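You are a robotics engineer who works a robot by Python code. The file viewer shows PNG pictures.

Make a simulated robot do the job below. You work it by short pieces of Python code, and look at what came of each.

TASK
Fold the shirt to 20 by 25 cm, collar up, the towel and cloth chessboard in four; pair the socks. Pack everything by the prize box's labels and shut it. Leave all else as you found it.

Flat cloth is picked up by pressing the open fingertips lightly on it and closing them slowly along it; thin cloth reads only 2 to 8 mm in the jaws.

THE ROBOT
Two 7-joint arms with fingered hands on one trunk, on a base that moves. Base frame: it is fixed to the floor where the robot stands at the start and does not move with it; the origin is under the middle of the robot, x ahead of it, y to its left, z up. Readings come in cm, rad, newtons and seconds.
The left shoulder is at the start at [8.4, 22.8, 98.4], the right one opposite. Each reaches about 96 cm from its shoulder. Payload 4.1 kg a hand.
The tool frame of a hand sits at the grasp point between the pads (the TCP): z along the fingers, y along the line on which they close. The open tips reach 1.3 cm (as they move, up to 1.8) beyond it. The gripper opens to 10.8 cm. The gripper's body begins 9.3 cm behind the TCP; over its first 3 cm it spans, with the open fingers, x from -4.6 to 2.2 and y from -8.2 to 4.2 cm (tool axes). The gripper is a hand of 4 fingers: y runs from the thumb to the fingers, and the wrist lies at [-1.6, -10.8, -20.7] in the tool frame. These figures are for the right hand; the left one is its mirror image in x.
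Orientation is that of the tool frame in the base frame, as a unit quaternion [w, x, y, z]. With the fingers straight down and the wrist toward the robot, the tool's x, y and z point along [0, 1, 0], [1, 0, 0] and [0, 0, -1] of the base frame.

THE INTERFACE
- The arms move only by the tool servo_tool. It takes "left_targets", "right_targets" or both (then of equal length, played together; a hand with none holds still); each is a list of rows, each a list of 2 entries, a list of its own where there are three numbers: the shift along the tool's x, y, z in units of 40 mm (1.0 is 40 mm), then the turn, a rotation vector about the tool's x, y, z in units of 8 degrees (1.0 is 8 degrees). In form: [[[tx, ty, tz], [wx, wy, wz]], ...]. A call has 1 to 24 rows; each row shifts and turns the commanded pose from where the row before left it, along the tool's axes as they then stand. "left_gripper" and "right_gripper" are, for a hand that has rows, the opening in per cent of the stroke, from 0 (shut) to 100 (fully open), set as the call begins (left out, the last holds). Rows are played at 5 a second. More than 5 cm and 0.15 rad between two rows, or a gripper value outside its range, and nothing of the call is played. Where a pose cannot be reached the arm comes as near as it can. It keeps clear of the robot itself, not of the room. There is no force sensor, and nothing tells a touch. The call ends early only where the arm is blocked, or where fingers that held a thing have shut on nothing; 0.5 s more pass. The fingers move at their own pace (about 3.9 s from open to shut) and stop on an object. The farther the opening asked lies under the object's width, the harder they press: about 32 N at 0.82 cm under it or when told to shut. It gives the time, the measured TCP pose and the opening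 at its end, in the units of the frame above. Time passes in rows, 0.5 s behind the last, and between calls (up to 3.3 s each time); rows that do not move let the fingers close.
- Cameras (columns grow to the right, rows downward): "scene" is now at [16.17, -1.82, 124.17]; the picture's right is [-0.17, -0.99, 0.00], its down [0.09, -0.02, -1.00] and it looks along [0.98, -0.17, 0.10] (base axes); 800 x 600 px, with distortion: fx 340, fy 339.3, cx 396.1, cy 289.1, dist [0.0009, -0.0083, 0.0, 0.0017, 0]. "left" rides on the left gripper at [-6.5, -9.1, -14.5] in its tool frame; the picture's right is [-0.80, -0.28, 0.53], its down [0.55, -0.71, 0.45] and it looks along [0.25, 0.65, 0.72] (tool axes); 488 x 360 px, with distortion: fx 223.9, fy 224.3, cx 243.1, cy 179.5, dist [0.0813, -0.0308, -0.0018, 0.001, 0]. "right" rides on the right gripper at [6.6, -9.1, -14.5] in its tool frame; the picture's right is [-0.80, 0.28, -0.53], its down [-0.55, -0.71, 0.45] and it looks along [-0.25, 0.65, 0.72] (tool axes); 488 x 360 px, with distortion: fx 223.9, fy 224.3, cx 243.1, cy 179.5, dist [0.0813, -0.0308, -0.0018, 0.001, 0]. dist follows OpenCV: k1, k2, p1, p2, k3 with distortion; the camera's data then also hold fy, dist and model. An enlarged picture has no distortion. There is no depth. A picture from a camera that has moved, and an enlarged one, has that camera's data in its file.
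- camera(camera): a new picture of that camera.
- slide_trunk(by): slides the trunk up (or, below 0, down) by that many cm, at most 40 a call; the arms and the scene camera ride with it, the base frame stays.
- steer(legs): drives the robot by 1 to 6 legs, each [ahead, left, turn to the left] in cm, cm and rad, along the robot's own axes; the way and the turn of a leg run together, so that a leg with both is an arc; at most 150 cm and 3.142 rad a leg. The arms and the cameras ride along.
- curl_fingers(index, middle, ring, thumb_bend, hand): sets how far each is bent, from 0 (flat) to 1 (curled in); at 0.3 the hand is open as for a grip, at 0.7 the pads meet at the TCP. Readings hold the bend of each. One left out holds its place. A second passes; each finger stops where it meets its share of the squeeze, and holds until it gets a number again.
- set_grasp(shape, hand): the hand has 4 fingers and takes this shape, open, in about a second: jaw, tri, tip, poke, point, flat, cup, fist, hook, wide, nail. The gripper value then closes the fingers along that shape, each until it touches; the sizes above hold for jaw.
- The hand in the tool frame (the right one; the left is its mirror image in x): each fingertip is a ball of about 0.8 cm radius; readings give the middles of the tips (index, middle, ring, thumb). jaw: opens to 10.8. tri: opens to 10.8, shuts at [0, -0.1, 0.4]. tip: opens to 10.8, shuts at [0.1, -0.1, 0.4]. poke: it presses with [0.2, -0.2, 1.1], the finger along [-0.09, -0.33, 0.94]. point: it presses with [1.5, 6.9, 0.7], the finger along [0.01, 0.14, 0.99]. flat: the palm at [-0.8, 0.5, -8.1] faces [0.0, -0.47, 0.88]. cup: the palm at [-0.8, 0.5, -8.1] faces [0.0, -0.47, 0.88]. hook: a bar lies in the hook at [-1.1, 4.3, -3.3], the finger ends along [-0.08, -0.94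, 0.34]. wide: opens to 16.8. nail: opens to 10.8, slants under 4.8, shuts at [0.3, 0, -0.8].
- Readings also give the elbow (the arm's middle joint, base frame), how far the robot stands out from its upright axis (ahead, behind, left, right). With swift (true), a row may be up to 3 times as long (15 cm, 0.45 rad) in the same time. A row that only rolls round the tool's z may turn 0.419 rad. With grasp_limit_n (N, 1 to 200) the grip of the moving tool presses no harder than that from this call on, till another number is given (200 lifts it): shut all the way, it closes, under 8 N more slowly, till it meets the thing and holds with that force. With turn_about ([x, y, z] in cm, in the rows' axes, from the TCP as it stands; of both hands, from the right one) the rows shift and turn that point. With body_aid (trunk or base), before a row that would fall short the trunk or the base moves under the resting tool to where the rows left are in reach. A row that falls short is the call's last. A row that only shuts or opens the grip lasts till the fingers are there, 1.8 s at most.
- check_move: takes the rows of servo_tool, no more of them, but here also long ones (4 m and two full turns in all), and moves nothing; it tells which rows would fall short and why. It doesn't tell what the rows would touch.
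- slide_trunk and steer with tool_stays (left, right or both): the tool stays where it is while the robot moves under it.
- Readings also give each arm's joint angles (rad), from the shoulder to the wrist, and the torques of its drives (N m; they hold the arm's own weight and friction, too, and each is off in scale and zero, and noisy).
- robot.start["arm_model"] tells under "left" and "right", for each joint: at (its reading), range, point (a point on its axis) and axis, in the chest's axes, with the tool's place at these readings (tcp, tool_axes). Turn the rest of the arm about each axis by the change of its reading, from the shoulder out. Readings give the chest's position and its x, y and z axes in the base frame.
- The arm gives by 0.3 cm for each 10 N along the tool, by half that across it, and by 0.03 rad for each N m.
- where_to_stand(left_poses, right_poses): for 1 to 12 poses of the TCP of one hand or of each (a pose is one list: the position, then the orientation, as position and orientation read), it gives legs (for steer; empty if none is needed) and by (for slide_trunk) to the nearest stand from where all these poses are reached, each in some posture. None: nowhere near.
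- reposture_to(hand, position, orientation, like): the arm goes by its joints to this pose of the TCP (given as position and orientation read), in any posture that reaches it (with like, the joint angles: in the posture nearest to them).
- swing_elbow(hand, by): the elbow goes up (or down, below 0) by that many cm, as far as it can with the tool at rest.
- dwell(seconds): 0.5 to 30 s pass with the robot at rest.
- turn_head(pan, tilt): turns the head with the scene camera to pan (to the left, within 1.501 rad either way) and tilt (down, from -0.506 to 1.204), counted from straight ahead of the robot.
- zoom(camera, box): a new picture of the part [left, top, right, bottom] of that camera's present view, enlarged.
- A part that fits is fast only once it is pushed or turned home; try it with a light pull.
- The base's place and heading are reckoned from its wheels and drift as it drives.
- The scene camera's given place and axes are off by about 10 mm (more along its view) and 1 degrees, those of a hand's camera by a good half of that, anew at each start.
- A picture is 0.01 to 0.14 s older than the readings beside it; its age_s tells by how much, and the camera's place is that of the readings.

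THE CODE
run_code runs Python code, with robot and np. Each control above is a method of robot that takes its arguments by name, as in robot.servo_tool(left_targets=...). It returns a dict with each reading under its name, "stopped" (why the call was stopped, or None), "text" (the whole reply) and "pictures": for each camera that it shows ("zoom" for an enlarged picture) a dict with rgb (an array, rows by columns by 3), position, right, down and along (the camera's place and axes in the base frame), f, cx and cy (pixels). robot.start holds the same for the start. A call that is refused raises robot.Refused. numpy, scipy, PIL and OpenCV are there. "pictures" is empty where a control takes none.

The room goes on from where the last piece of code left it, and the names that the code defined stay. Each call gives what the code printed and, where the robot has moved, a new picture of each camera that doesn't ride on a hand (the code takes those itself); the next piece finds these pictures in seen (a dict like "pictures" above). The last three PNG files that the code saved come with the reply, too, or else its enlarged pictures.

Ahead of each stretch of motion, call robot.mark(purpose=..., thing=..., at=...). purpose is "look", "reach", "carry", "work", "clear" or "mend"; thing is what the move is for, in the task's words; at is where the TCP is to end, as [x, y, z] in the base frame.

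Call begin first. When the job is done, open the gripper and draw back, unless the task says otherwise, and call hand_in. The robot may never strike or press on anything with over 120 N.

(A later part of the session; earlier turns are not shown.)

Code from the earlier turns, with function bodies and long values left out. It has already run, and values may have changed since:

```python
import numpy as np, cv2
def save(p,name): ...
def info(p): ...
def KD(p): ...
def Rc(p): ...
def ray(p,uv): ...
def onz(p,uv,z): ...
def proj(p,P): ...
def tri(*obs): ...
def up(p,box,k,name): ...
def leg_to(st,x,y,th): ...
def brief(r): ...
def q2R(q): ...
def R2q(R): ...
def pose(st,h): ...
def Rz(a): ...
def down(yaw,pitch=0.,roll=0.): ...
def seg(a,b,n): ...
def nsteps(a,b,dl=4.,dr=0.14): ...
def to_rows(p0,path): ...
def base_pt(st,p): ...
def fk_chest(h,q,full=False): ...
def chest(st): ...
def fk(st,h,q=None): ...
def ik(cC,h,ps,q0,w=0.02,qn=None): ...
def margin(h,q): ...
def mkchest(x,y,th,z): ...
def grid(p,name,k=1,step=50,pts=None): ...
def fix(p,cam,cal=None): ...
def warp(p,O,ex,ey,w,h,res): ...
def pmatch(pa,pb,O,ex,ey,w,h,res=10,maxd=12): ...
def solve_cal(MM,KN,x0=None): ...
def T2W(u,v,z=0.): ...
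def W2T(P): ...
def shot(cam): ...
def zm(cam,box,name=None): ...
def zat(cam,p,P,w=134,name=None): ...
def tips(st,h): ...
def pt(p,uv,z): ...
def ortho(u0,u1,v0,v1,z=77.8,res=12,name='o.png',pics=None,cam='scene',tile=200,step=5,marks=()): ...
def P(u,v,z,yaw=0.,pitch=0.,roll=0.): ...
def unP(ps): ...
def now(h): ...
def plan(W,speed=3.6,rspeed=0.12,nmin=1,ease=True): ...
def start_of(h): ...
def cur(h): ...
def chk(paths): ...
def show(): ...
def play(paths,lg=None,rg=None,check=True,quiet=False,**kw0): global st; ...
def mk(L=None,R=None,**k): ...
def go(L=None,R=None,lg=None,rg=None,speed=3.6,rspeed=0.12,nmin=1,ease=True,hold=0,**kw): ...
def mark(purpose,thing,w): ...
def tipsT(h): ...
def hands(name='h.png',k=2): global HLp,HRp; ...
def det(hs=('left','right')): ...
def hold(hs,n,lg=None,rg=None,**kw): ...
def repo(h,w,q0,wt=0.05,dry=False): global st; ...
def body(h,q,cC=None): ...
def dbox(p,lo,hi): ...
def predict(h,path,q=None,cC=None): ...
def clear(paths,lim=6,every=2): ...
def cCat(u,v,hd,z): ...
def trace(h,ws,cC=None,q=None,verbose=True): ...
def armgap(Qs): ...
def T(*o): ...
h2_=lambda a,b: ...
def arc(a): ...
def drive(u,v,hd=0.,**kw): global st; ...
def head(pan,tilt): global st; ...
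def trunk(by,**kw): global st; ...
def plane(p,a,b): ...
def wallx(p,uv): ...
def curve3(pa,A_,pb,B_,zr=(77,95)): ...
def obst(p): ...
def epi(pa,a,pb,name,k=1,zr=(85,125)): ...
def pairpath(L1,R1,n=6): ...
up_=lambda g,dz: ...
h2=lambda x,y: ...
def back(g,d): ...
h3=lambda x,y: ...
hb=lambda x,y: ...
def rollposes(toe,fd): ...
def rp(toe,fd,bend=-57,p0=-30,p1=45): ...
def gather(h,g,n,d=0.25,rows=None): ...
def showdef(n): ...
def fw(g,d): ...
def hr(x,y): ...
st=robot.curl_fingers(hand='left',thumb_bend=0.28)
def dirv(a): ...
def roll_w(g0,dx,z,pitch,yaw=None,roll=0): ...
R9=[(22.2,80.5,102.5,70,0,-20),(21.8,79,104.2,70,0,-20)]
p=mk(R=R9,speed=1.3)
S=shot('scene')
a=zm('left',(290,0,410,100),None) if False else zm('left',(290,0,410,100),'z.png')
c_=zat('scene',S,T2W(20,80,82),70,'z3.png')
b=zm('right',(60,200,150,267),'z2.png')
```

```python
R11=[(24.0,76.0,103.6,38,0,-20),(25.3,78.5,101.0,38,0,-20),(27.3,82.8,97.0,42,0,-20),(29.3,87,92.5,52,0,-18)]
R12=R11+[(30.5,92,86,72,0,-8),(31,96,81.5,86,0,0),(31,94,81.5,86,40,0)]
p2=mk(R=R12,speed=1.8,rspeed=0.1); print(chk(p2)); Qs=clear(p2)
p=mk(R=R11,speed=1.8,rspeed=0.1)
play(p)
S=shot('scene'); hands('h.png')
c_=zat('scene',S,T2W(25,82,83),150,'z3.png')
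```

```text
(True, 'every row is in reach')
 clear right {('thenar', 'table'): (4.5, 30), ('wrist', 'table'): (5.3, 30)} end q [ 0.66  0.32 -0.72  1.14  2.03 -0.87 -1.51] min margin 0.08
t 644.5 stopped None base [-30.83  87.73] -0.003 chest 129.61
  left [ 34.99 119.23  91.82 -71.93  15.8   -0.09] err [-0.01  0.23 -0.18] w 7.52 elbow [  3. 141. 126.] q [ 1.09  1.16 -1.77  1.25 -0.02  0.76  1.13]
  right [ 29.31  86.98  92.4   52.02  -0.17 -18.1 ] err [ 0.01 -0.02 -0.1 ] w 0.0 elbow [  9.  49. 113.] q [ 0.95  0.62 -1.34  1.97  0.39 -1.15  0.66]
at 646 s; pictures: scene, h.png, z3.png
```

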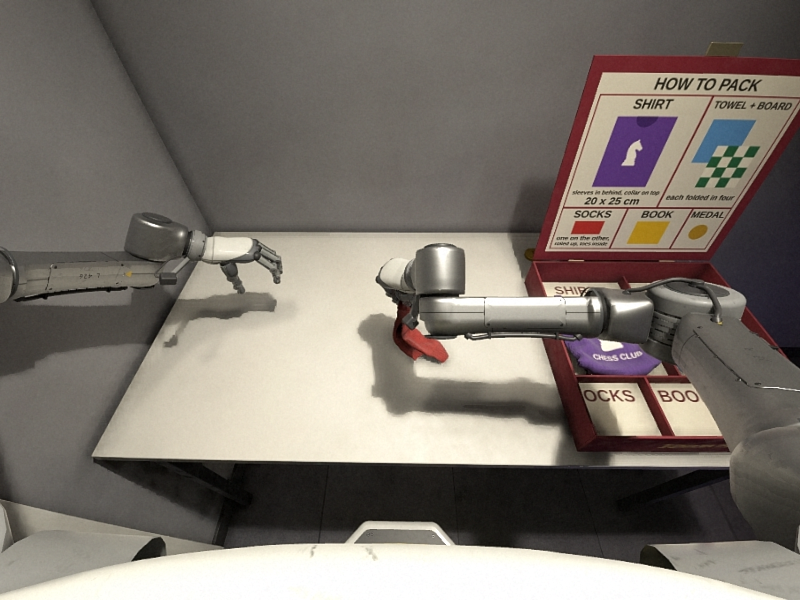

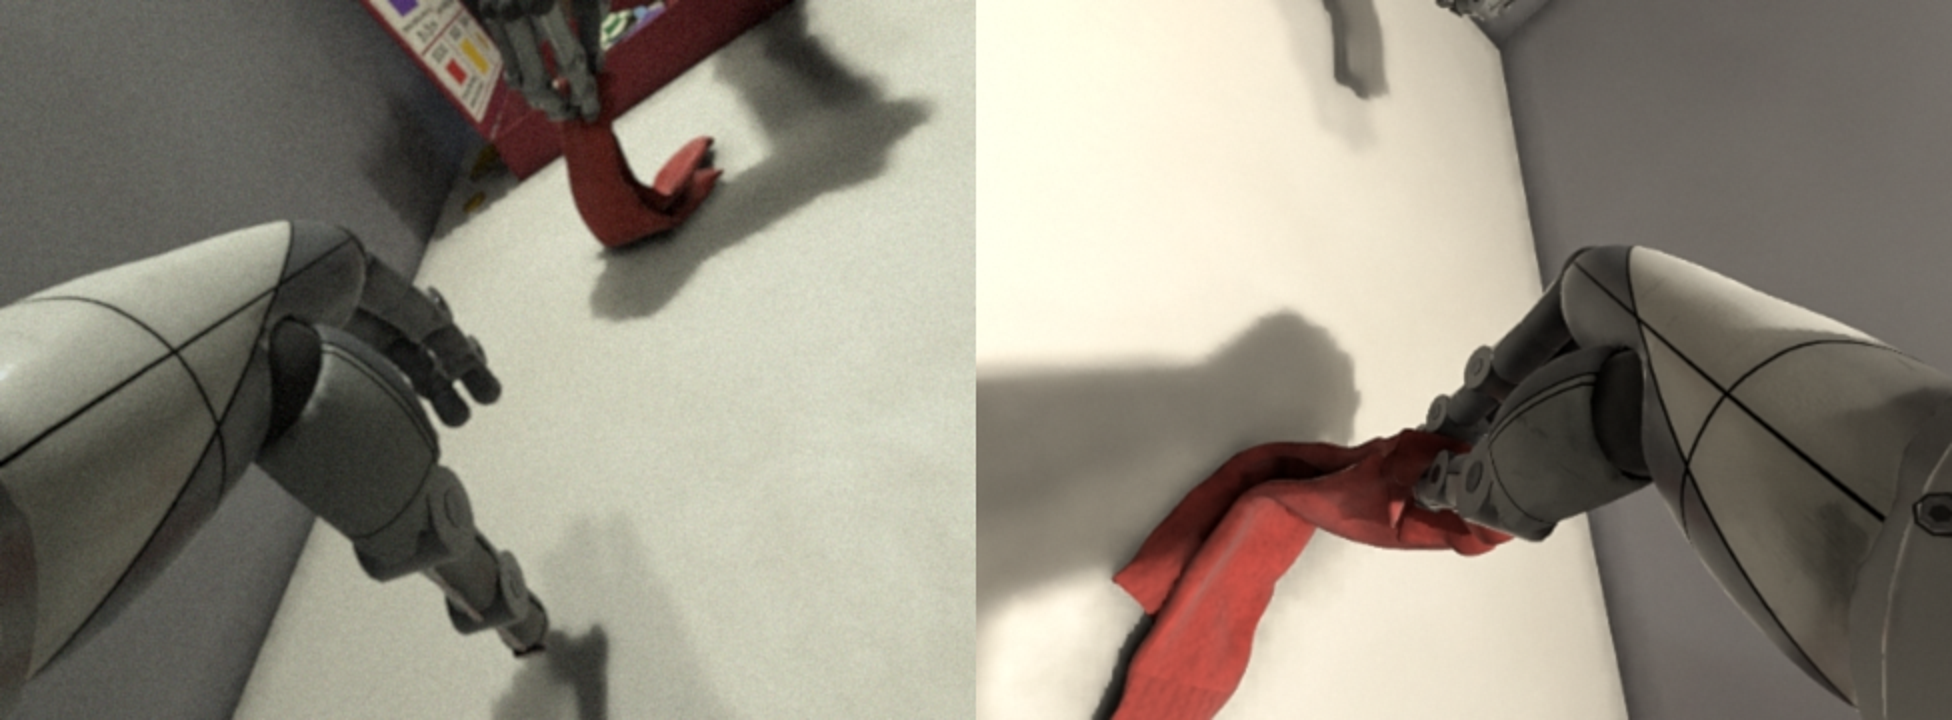

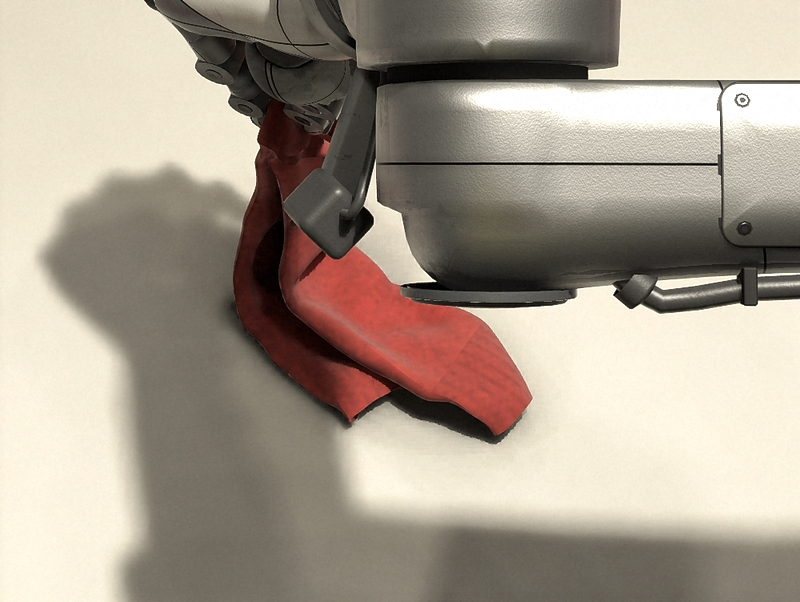

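```python
R12=[(31.3,90.6,88.5,66,0,-12),(32.0,94.5,84.5,82,0,-5),(31.8,96.8,82.3,90,0,0)]
p=mk(R=R12,speed=1.6,rspeed=0.1); print(chk(p)); Qs=clear(p)
play(p)
S=shot('scene'); hands('h.png')
ortho(12,44,66,106,z=78.5,res=25,name='o.png')
```

```text
(True, 'every row is in reach')
 clear right {} end q [ 1.1   0.33 -1.35  1.28  1.53 -0.76 -0.59] min margin 0.57
t 653.2 stopped None base [-30.83  87.73] -0.003 chest 129.61
  left [ 34.99 119.22  91.83 -71.93  15.8   -0.09] err [-0.01  0.22 -0.17] w 7.52 elbow [  3. 141. 126.] q [ 1.09  1.16 -1.77  1.26 -0.02  0.76  1.13]
  right [31.89 96.78 82.18 90.07 -0.12  0.11] err [ 0.09 -0.02 -0.12] w 0.0 elbow [ 14.  61. 117.] q [ 1.18  0.35 -1.48  1.29  1.63 -0.66 -0.58]
at 653 s; pictures: scene, h.png, o.png
```

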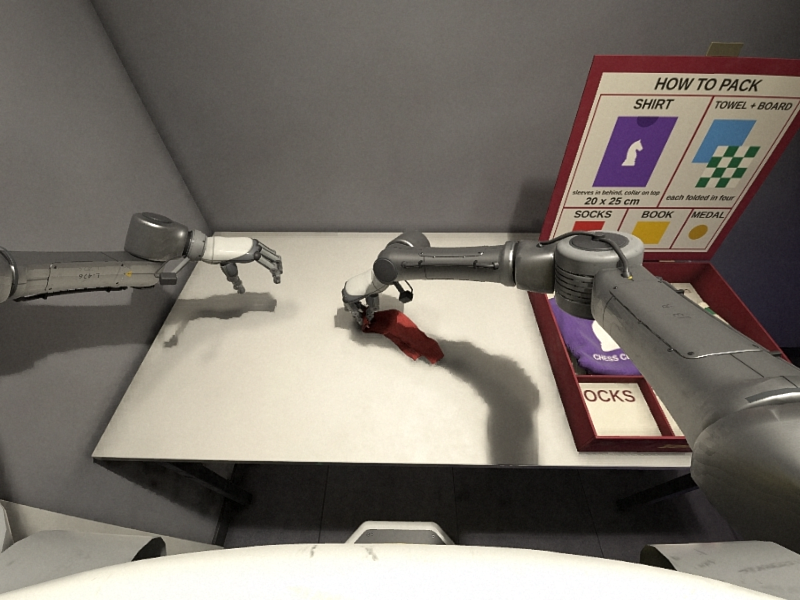

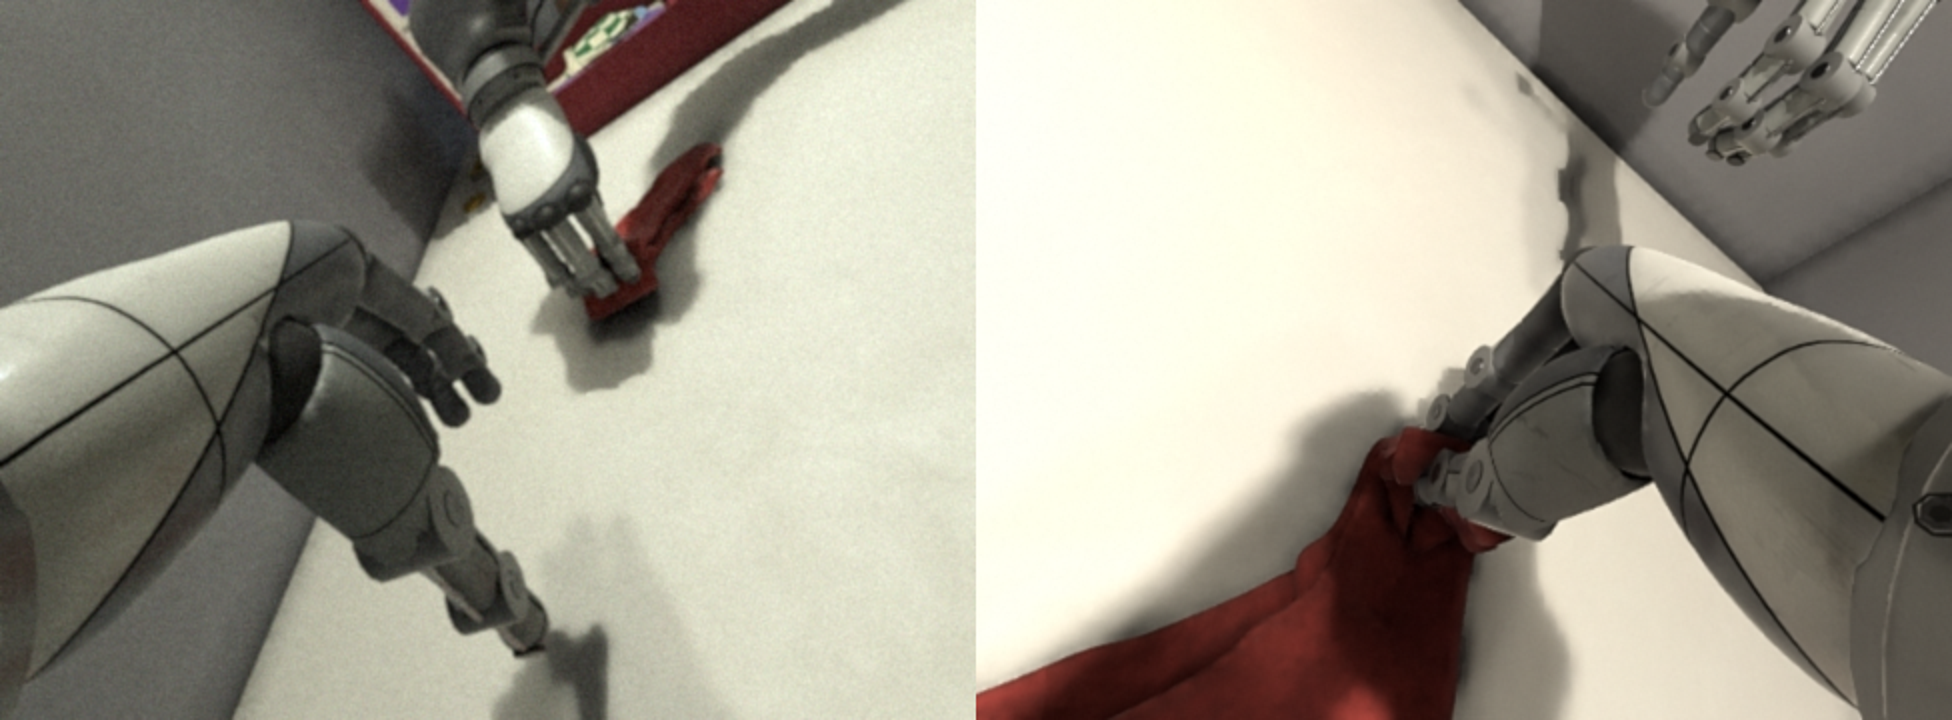

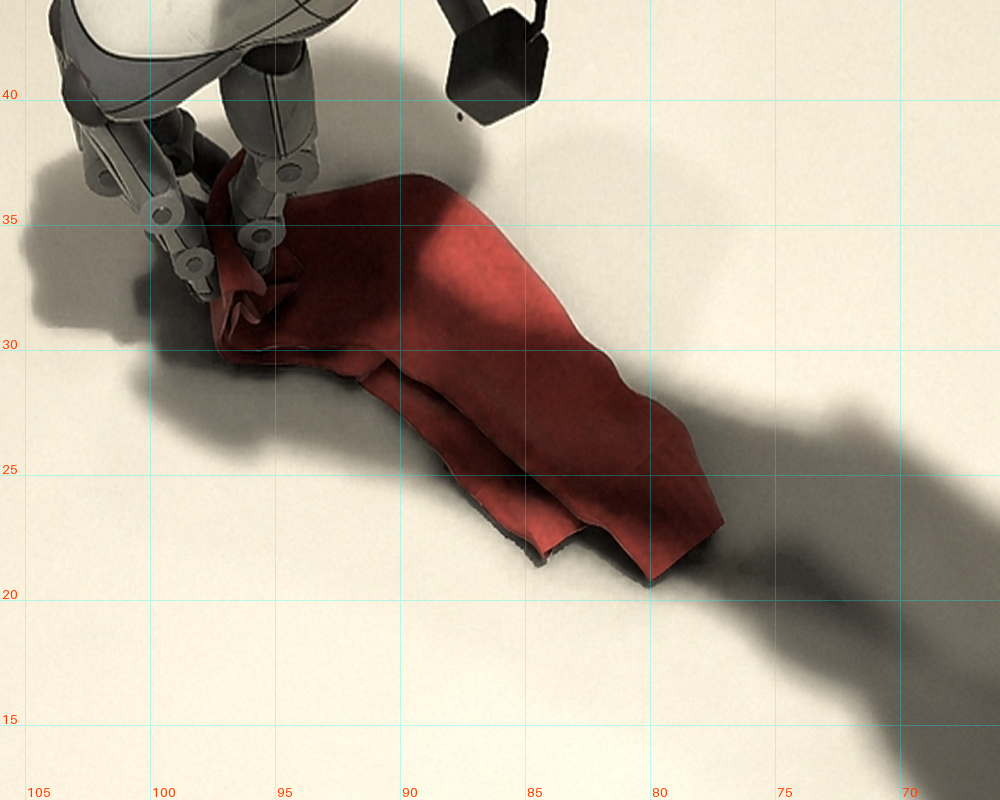

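```python
c_=zat('scene',S,T2W(31,95,81),50,'z3.png')
b=zm('right',(165,195,285,295),'z2.png')
a=zm('left',(270,95,350,170),'z.png')
```

```text
at 653 s; pictures: z3.png, z2.png, z.png
```

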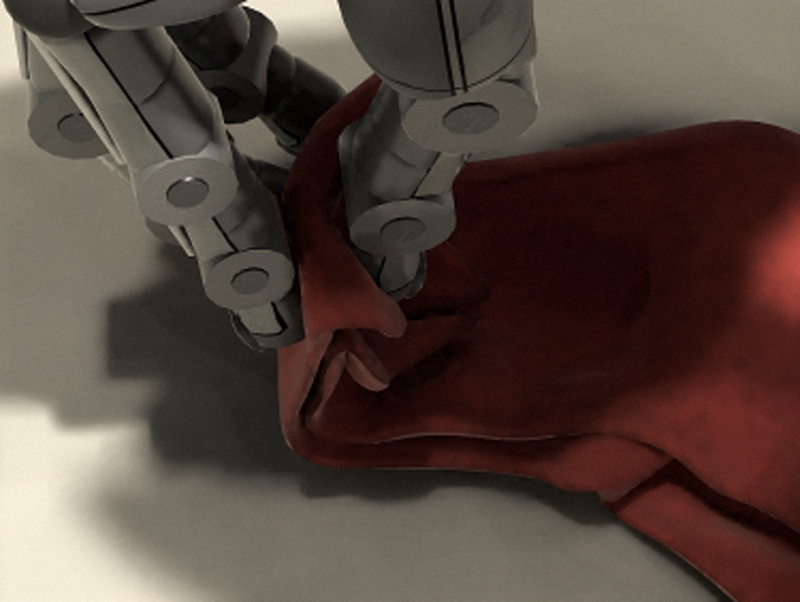

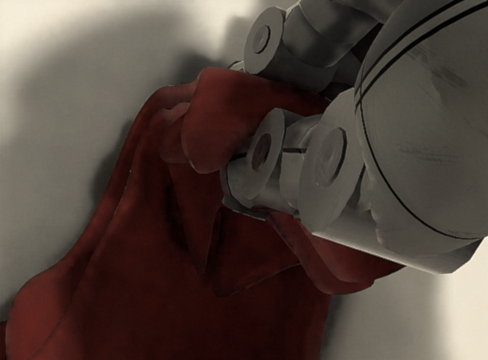

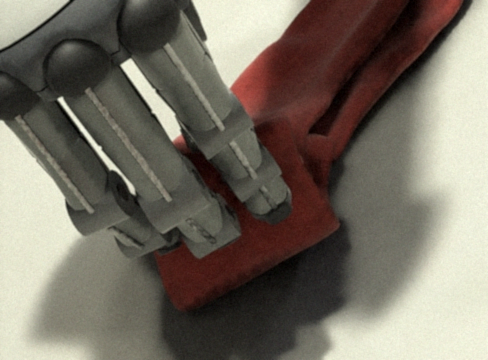

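```python
R13=[(32.1,97.8,83.0,90,18,0),(32.3,98.0,82.8,90,38,0),(32.3,97.0,81.9,90,42,0),(32.3,96.2,81.0,90,43,0)]
p=mk(R=R13,speed=0.8,rspeed=0.1); print(chk(p)); Qs=clear(p)
play(p)
S=shot('scene'); hands('h.png')
c_=zat('scene',S,T2W(31,95,81),50,'z3.png')
b=zm('right',(165,195,285,295),'z2.png')
```

```text
(True, 'every row is in reach')
 clear right {('wrist', 'table'): (3.6, 10), ('thenar', 'table'): (3.5, 10), ('cuff', 'table'): (5.6, 10), ('palm', 'table'): (5.9, 10), ('cam', 'table'): (5.7, 10)} end q [ 0.78  0.22 -0.7   0.83  2.17 -1.03 -1.71] min margin 0.62
t 656.7 stopped None base [-30.83  87.73] -0.003 chest 129.61
  left [ 34.99 119.24  91.81 -71.92  15.91  -0.1 ] err [-0.01  0.24 -0.19] w 7.52 elbow [  3. 141. 126.] q [ 1.09  1.16 -1.77  1.25 -0.02  0.76  1.13]
  right [32.33 96.17 80.8  89.85 42.94 -0.04] err [ 0.03 -0.03 -0.2 ] w 0.0 elbow [  6.  61. 104.] q [ 0.77  0.23 -0.7   0.86  2.17 -1.02 -1.7 ]
at 659 s; pictures: scene, h.png, z3.png, z2.png
```

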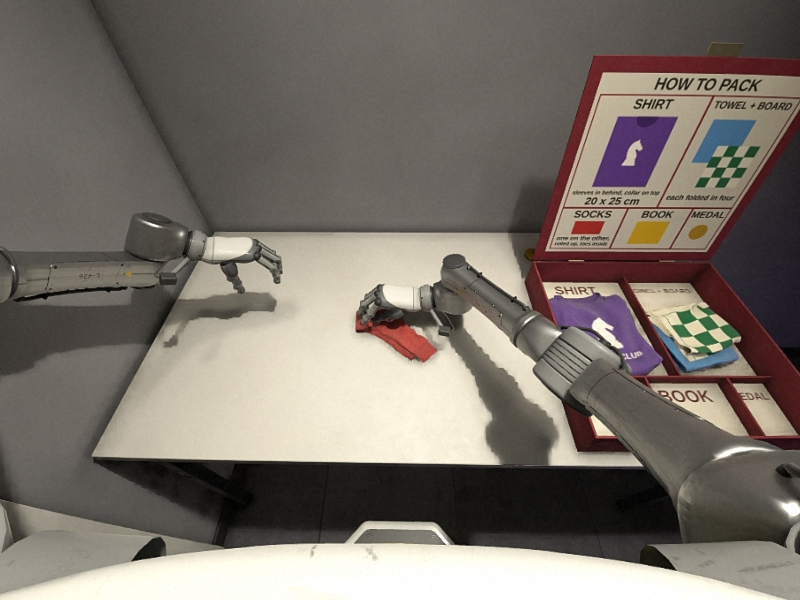

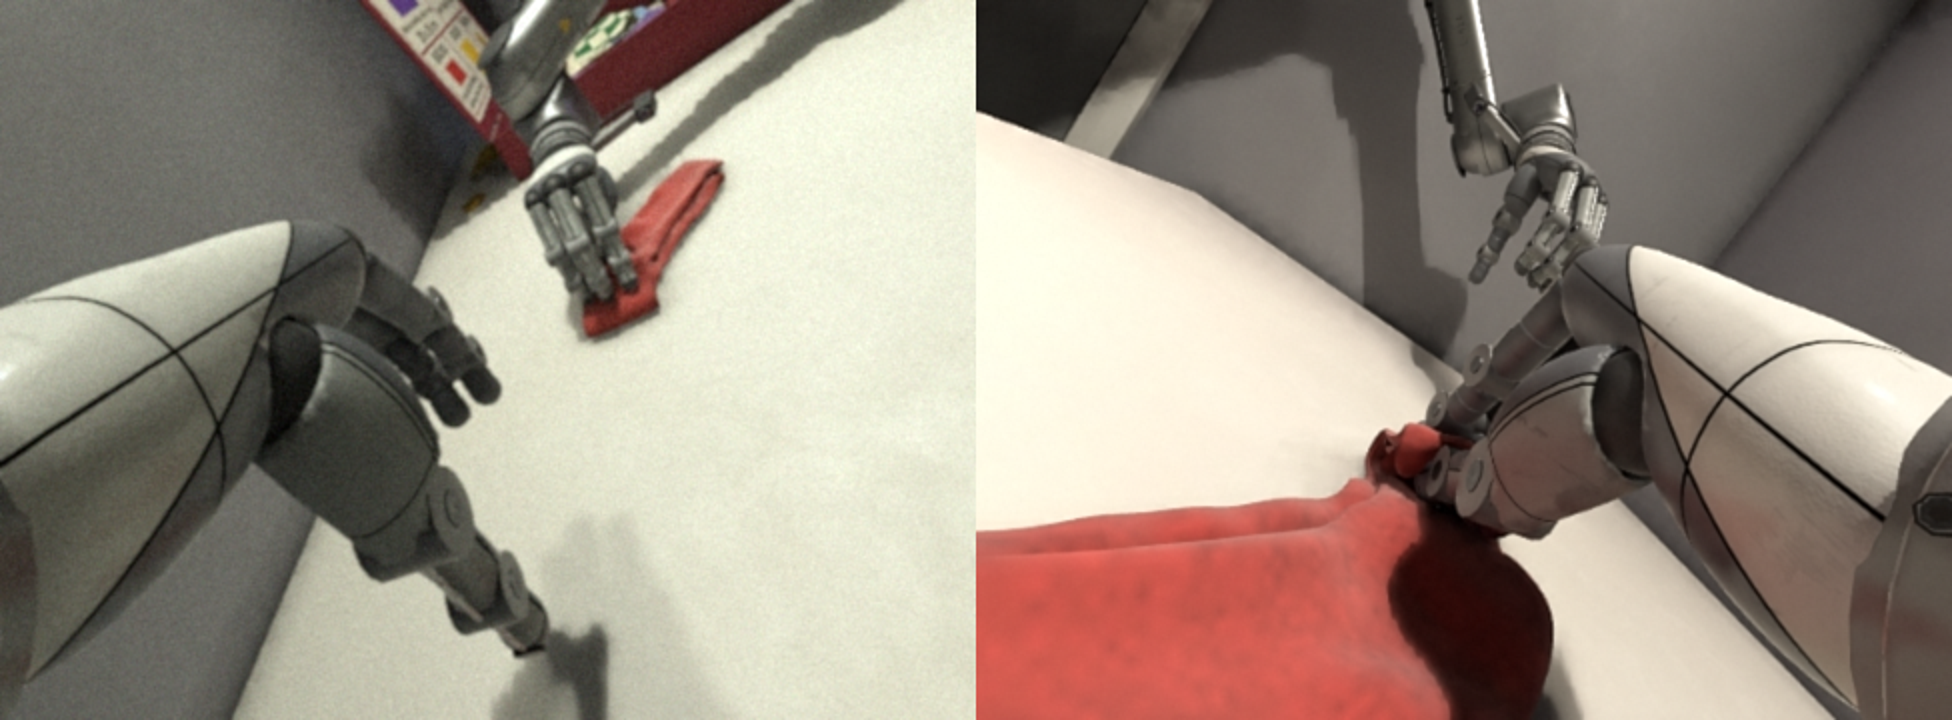

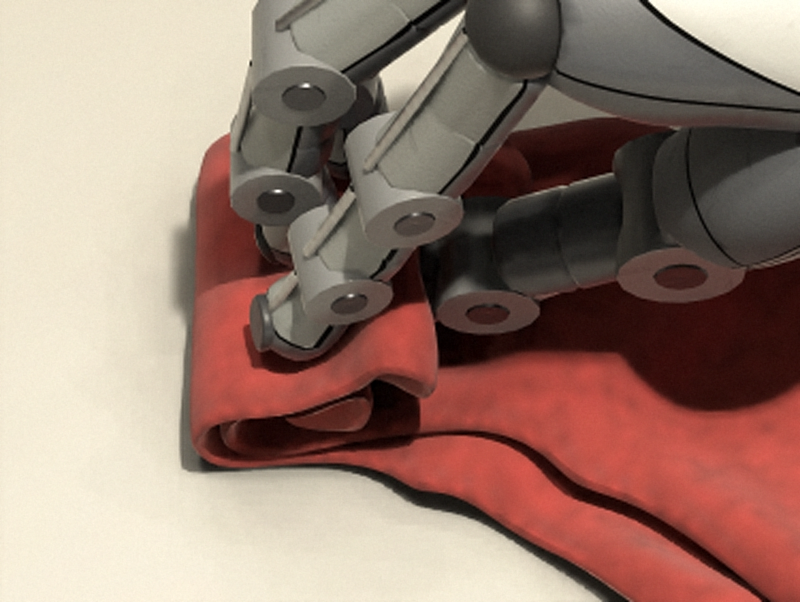

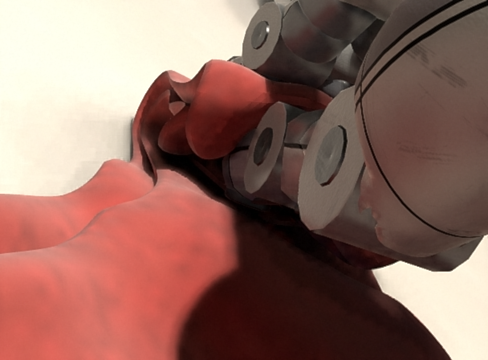

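```python
ws=[(32.3,96.2-dv,81.0+dz,90,43-dp,0) for dv,dz,dp in ((0,0.1,0),(0.2,0.3,0),(0.6,0.55,0),(1.1,0.8,0),(1.7,1.0,0),(2.3,1.1,0),(2.9,1.3,1),(3.3,2.0,4),(3.3,3.2,10))]
play({'right':[P(*w) for w in ws]},rg=30)
S=shot('scene'); hands('h.png')
c_=zat('scene',S,T2W(31,95,81),50,'z3.png')
b=zm('right',(165,195,285,295),'z2.png')
```

```text
t 662.7 stopped None base [-30.83  87.73] -0.003 chest 129.59
  left [ 34.98 119.26  91.81 -71.91  15.9   -0.22] err [-0.02  0.26 -0.19] w 7.52 elbow [  3. 141. 126.] q [ 1.09  1.16 -1.77  1.25 -0.02  0.76  1.13]
  right [32.32 92.8  84.11 89.53 32.6   0.27] err [ 0.02 -0.1  -0.09] w 3.17 elbow [  7.  54. 107.] q [ 0.81  0.43 -0.91  1.22  2.08 -0.82 -1.37]
at 663 s; pictures: scene, h.png, z3.png, z2.png
```

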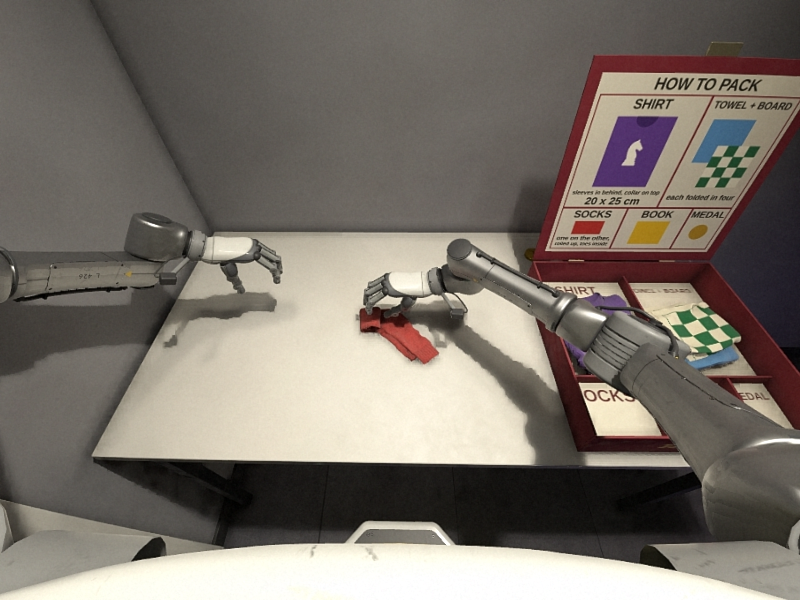

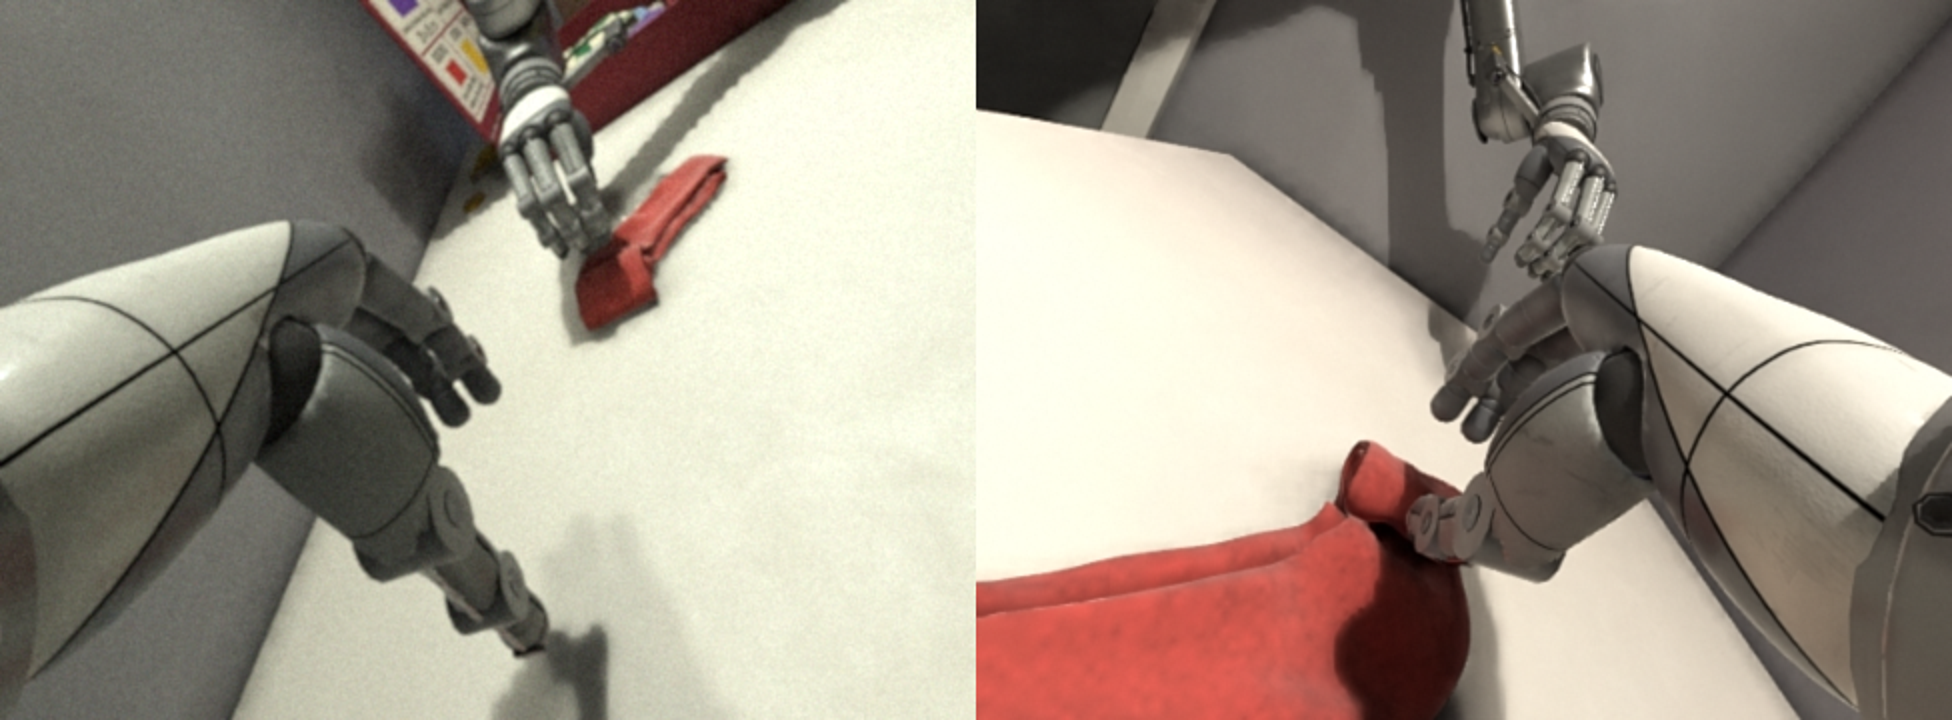

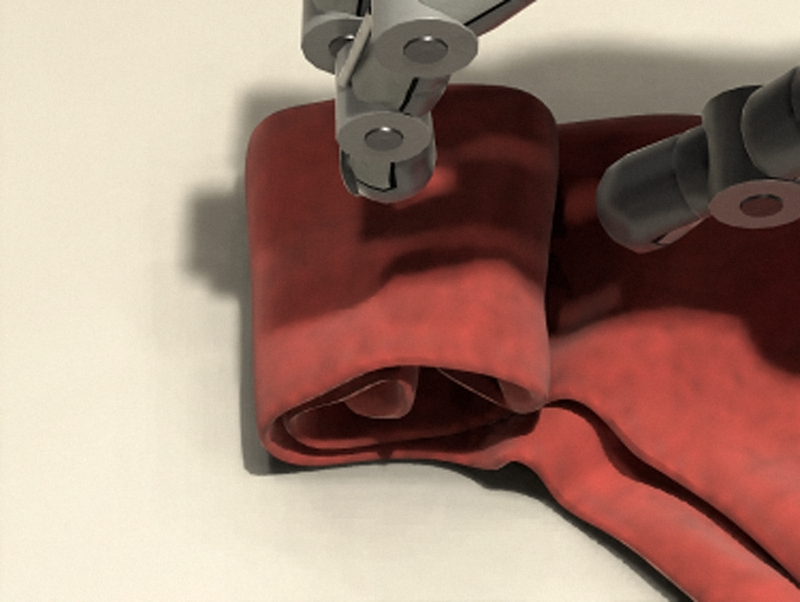

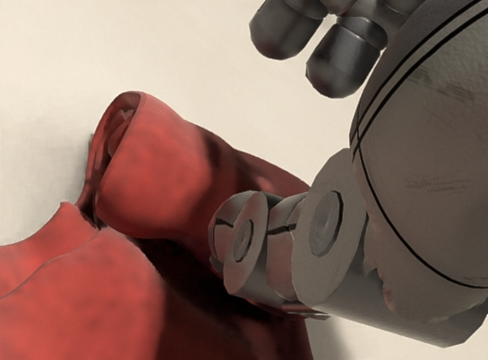

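```python
a=zm('left',(275,110,345,175),'z.png')
print('trail near',pt(c_,(260,437),78.6),'far',pt(c_,(247,160),78.6))
print('lead near',pt(c_,(549,395),79.3),'far',pt(c_,(557,130),79.3))
print('base near',pt(c_,(400,462),77.8))
for z in (79.5,80,80.5): print('top near',z,pt(c_,(400,366),z))
ortho(14,44,70,104,z=78.5,res=28,name='o.png')
```

```text
trail near [29.97 97.73 78.6 ] far [36.   98.45 78.6 ]
lead near [30.41 92.66 79.3 ] far [36.19 92.75 79.3 ]
base near [29.99 95.33 77.8 ]
top near 79.5 [30.87 95.27 79.5 ]
top near 80 [30.53 95.22 80.  ]
top near 80.5 [30.19 95.17 80.5 ]
at 663 s; pictures: z.png, o.png
```

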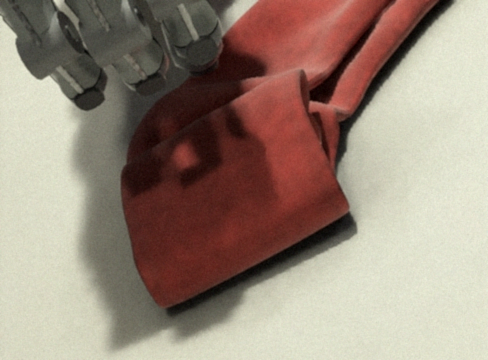

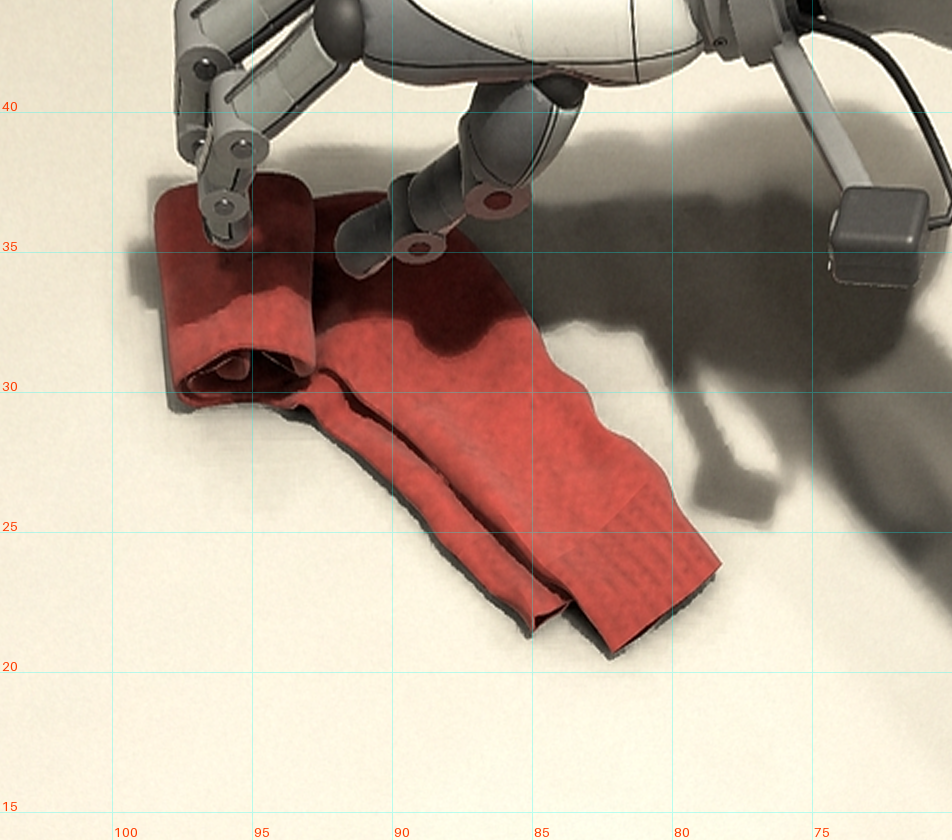

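```python
def tcp_from_thumb(tu,tv,tz,yaw,pitch,w):
    y=-(w/2+0.85); z=0.35; p_=np.radians(pitch)
    al=y*np.cos(p_)+z*np.sin(p_); ve=y*np.sin(p_)-z*np.cos(p_)
    q=np.array([tu,tv])-al*dirv(yaw); return (q[0],q[1],tz-ve,yaw,pitch,0)
th=(32.6,98.95,78.5)
gO=tcp_from_thumb(*th,-95,29,4.5); gS=tcp_from_thumb(*th,-95,29,0.3); print(gO,gS)
La=[(34,111,90,-82,22,0),up_(back(gO,1.5),4.5),up_(back(gO,0.8),1.6)]
Ra=[(31,85,90,86,25,0),(24,68,95,66,16,0),(20,58,96,55,14,0)]
p=mk(L=La,R=Ra,speed=3.0); print(chk(p)); Qs=clear(p); armgap(Qs)
arc=[(32.6,97.2,81.6,-96,15,0),(32.4,95.1,83.2,-99,-5,0),(32.1,92.6,83.4,-104,-25,0),(31.6,90.3,82.2,-109,-45,0),(31.2,89.3,81.0,-112,-55,0)]
p2=mk(L=La+[gO,gS]+arc,speed=2.0); print(chk(p2)); Qs=clear(p2)
```

```text
(np.float64(32.378481676278156), np.float64(96.4180339738393), np.float64(80.30902672026244), -95, 29, 0) (np.float64(32.53856074969285), np.float64(98.24774615554682), np.float64(79.29092651774512), -95, 29, 0)
(True, 'every row is in reach')
 clear left {('upper', 'leftwall'): (5.2, 0), ('fore', 'leftwall'): (5.1, 0)} end q [ 0.99  0.63 -1.76  0.87  0.04  1.02  0.88] min margin 0.8
 clear right {} end q [ 0.54  1.52 -1.04  2.24  1.36 -0.28 -0.16] min margin 0.28
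 arm gap (27.0, 'palm', 'palm', 1)
(False, 'left hand would fall short: row 23, 24 (row 23: the arm would meet the other arm; short by 0.8 cm and 0.087 rad; the last pose is in reach with the trunk moved by -10.0 cm; with body_aid the robot looks for a place from which the rows are in reach)')
 clear left {('upper', 'leftwall'): (5.1, 0), ('fore', 'leftwall'): (5.1, 0), ('fore', 'table'): (6.0, 14), ('thenar', 'table'): (4.5, 14), ('palm', 'table'): (5.7, 28)} end q [ 1.6  -0.07 -2.57  0.79 -0.82  0.88  2.13] min margin 0.0
at 663 s; pictures: scene
```

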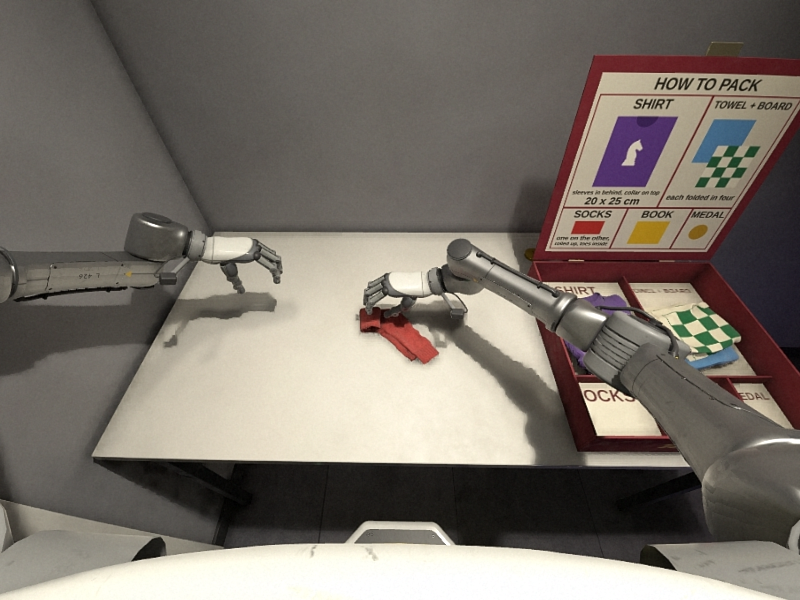

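```python
mark('reach','socks (back edge of the roll)',gO)
play(p,lg=42)
p2=mk(L=[gO,gS]+arc,speed=1.5); print(chk(p2))
S=shot('scene'); hands('h.png')
c_=zat('scene',S,T2W(31,96,81),60,'z3.png')
b=zm('left',(195,160,315,280),'z2.png')
print(tipsT('left'))
```

```text
t 667.0 stopped None base [-30.83  87.73] -0.003 chest 129.66
  left [ 32.5   97.35  81.79 -95.19  28.91   0.02] err [ 0.05  0.14 -0.12] w 4.41 elbow [  9. 127. 113.] q [ 0.98  0.63 -1.73  0.87  0.01  1.03  0.89]
  right [20.   58.   96.04 55.33 13.97 -0.07] err [-0.    0.    0.04] w 3.17 elbow [-13.  27. 130.] q [ 0.67  1.55 -1.22  2.25  1.28 -0.21 -0.08]
(True, 'every row is in reach')
[[31.33 94.58 82.82]
 [33.21 94.38 82.91]
 [34.91 94.36 83.27]
 [33.01 99.9  80.  ]]
at 667 s; pictures: scene, h.png, z3.png, z2.png
```

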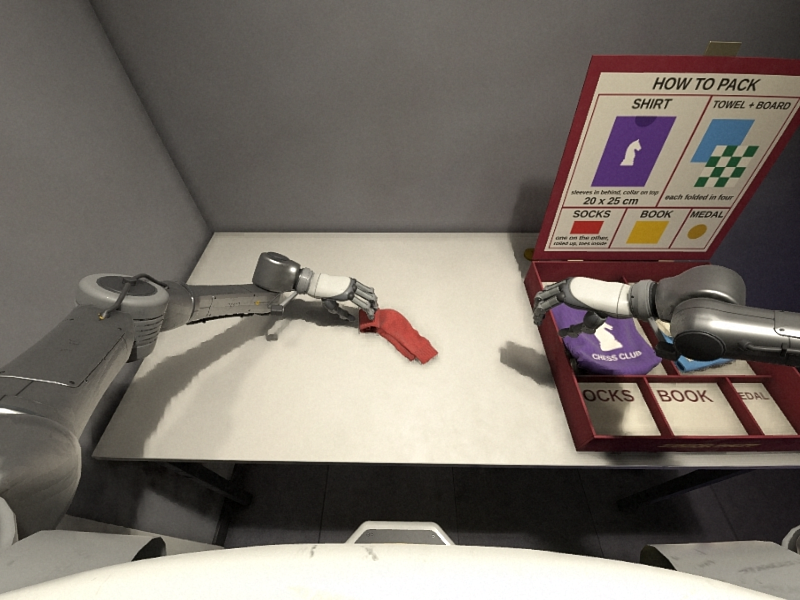

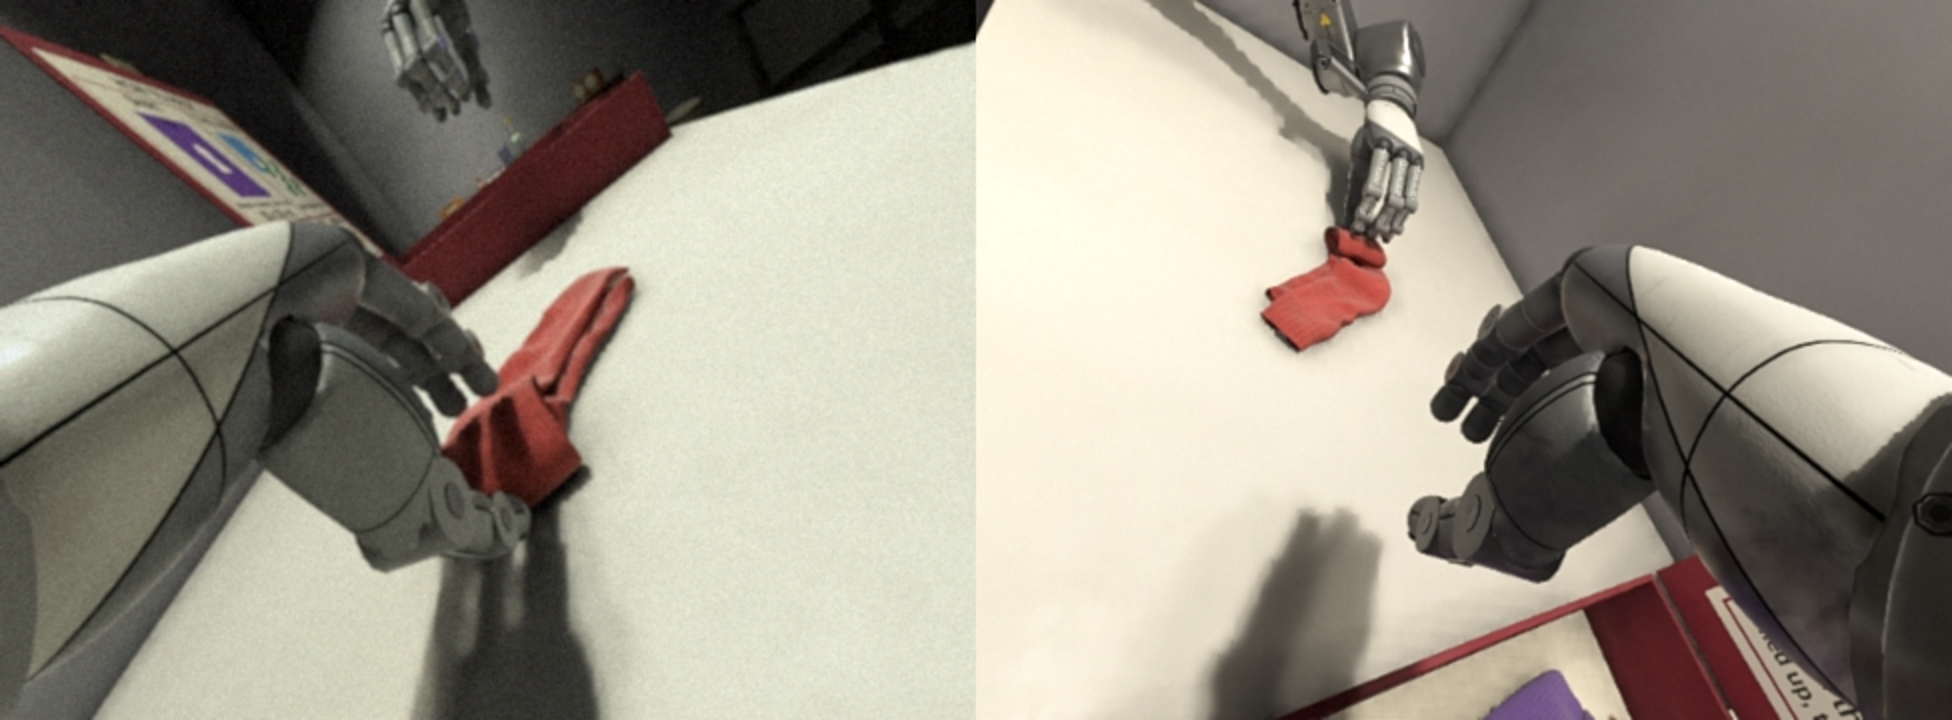

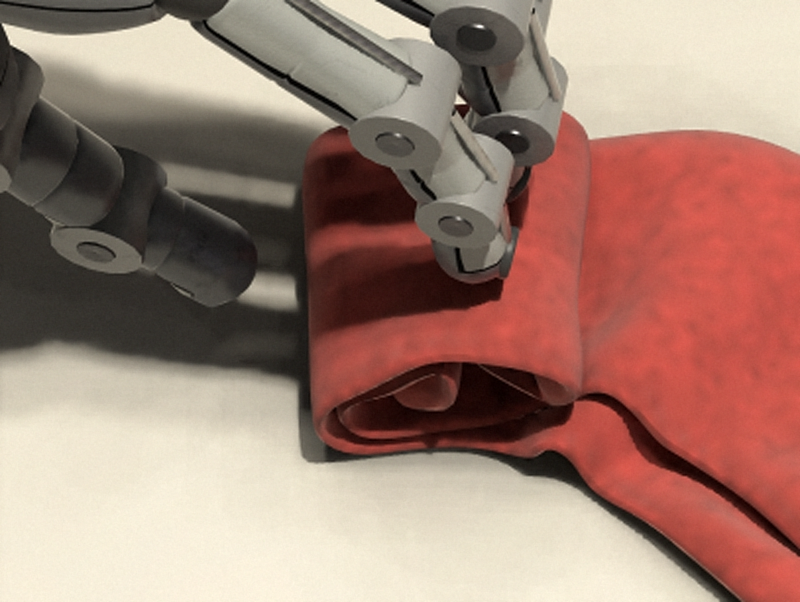

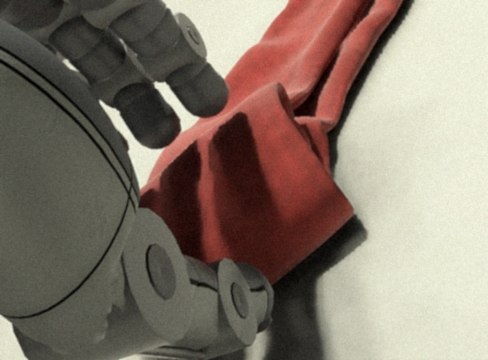

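```python
def lerp(a,b,t): return tuple(np.array(a,float)*(1-t)+np.array(b,float)*t)
go(L=[gO],speed=0.9,quiet=True)
mark('work','socks (roll up)',arc[-1])
play({'left':[P(*lerp(gO,gS,min(1,(i+0.6)/7.5))) for i in range(9)]},lg=0)
print(st['left_bend'])
S=shot('scene')
c_=zat('scene',S,T2W(31,96,81),60,'z3.png')
b=zm('left',(195,160,315,280),'z2.png')
```

```text
t 670.2 stopped None base [-30.83  87.73] -0.003 chest 129.67
  left [ 32.6   98.34  79.61 -95.3   29.17  -0.04] err [0.06 0.09 0.32] w 0.0 elbow [  9. 125. 111.] q [ 0.95  0.58 -1.75  0.73  0.03  1.11  0.85]
  right [19.97 58.01 96.04 55.33 13.97 -0.07] err [-0.03  0.01  0.04] w 3.17 elbow [-12.  27. 130.] q [ 0.67  1.55 -1.22  2.25  1.28 -0.21 -0.08]
[0.65, 0.67, 0.71, 0.7]
at 670 s; pictures: scene, z3.png, z2.png
```

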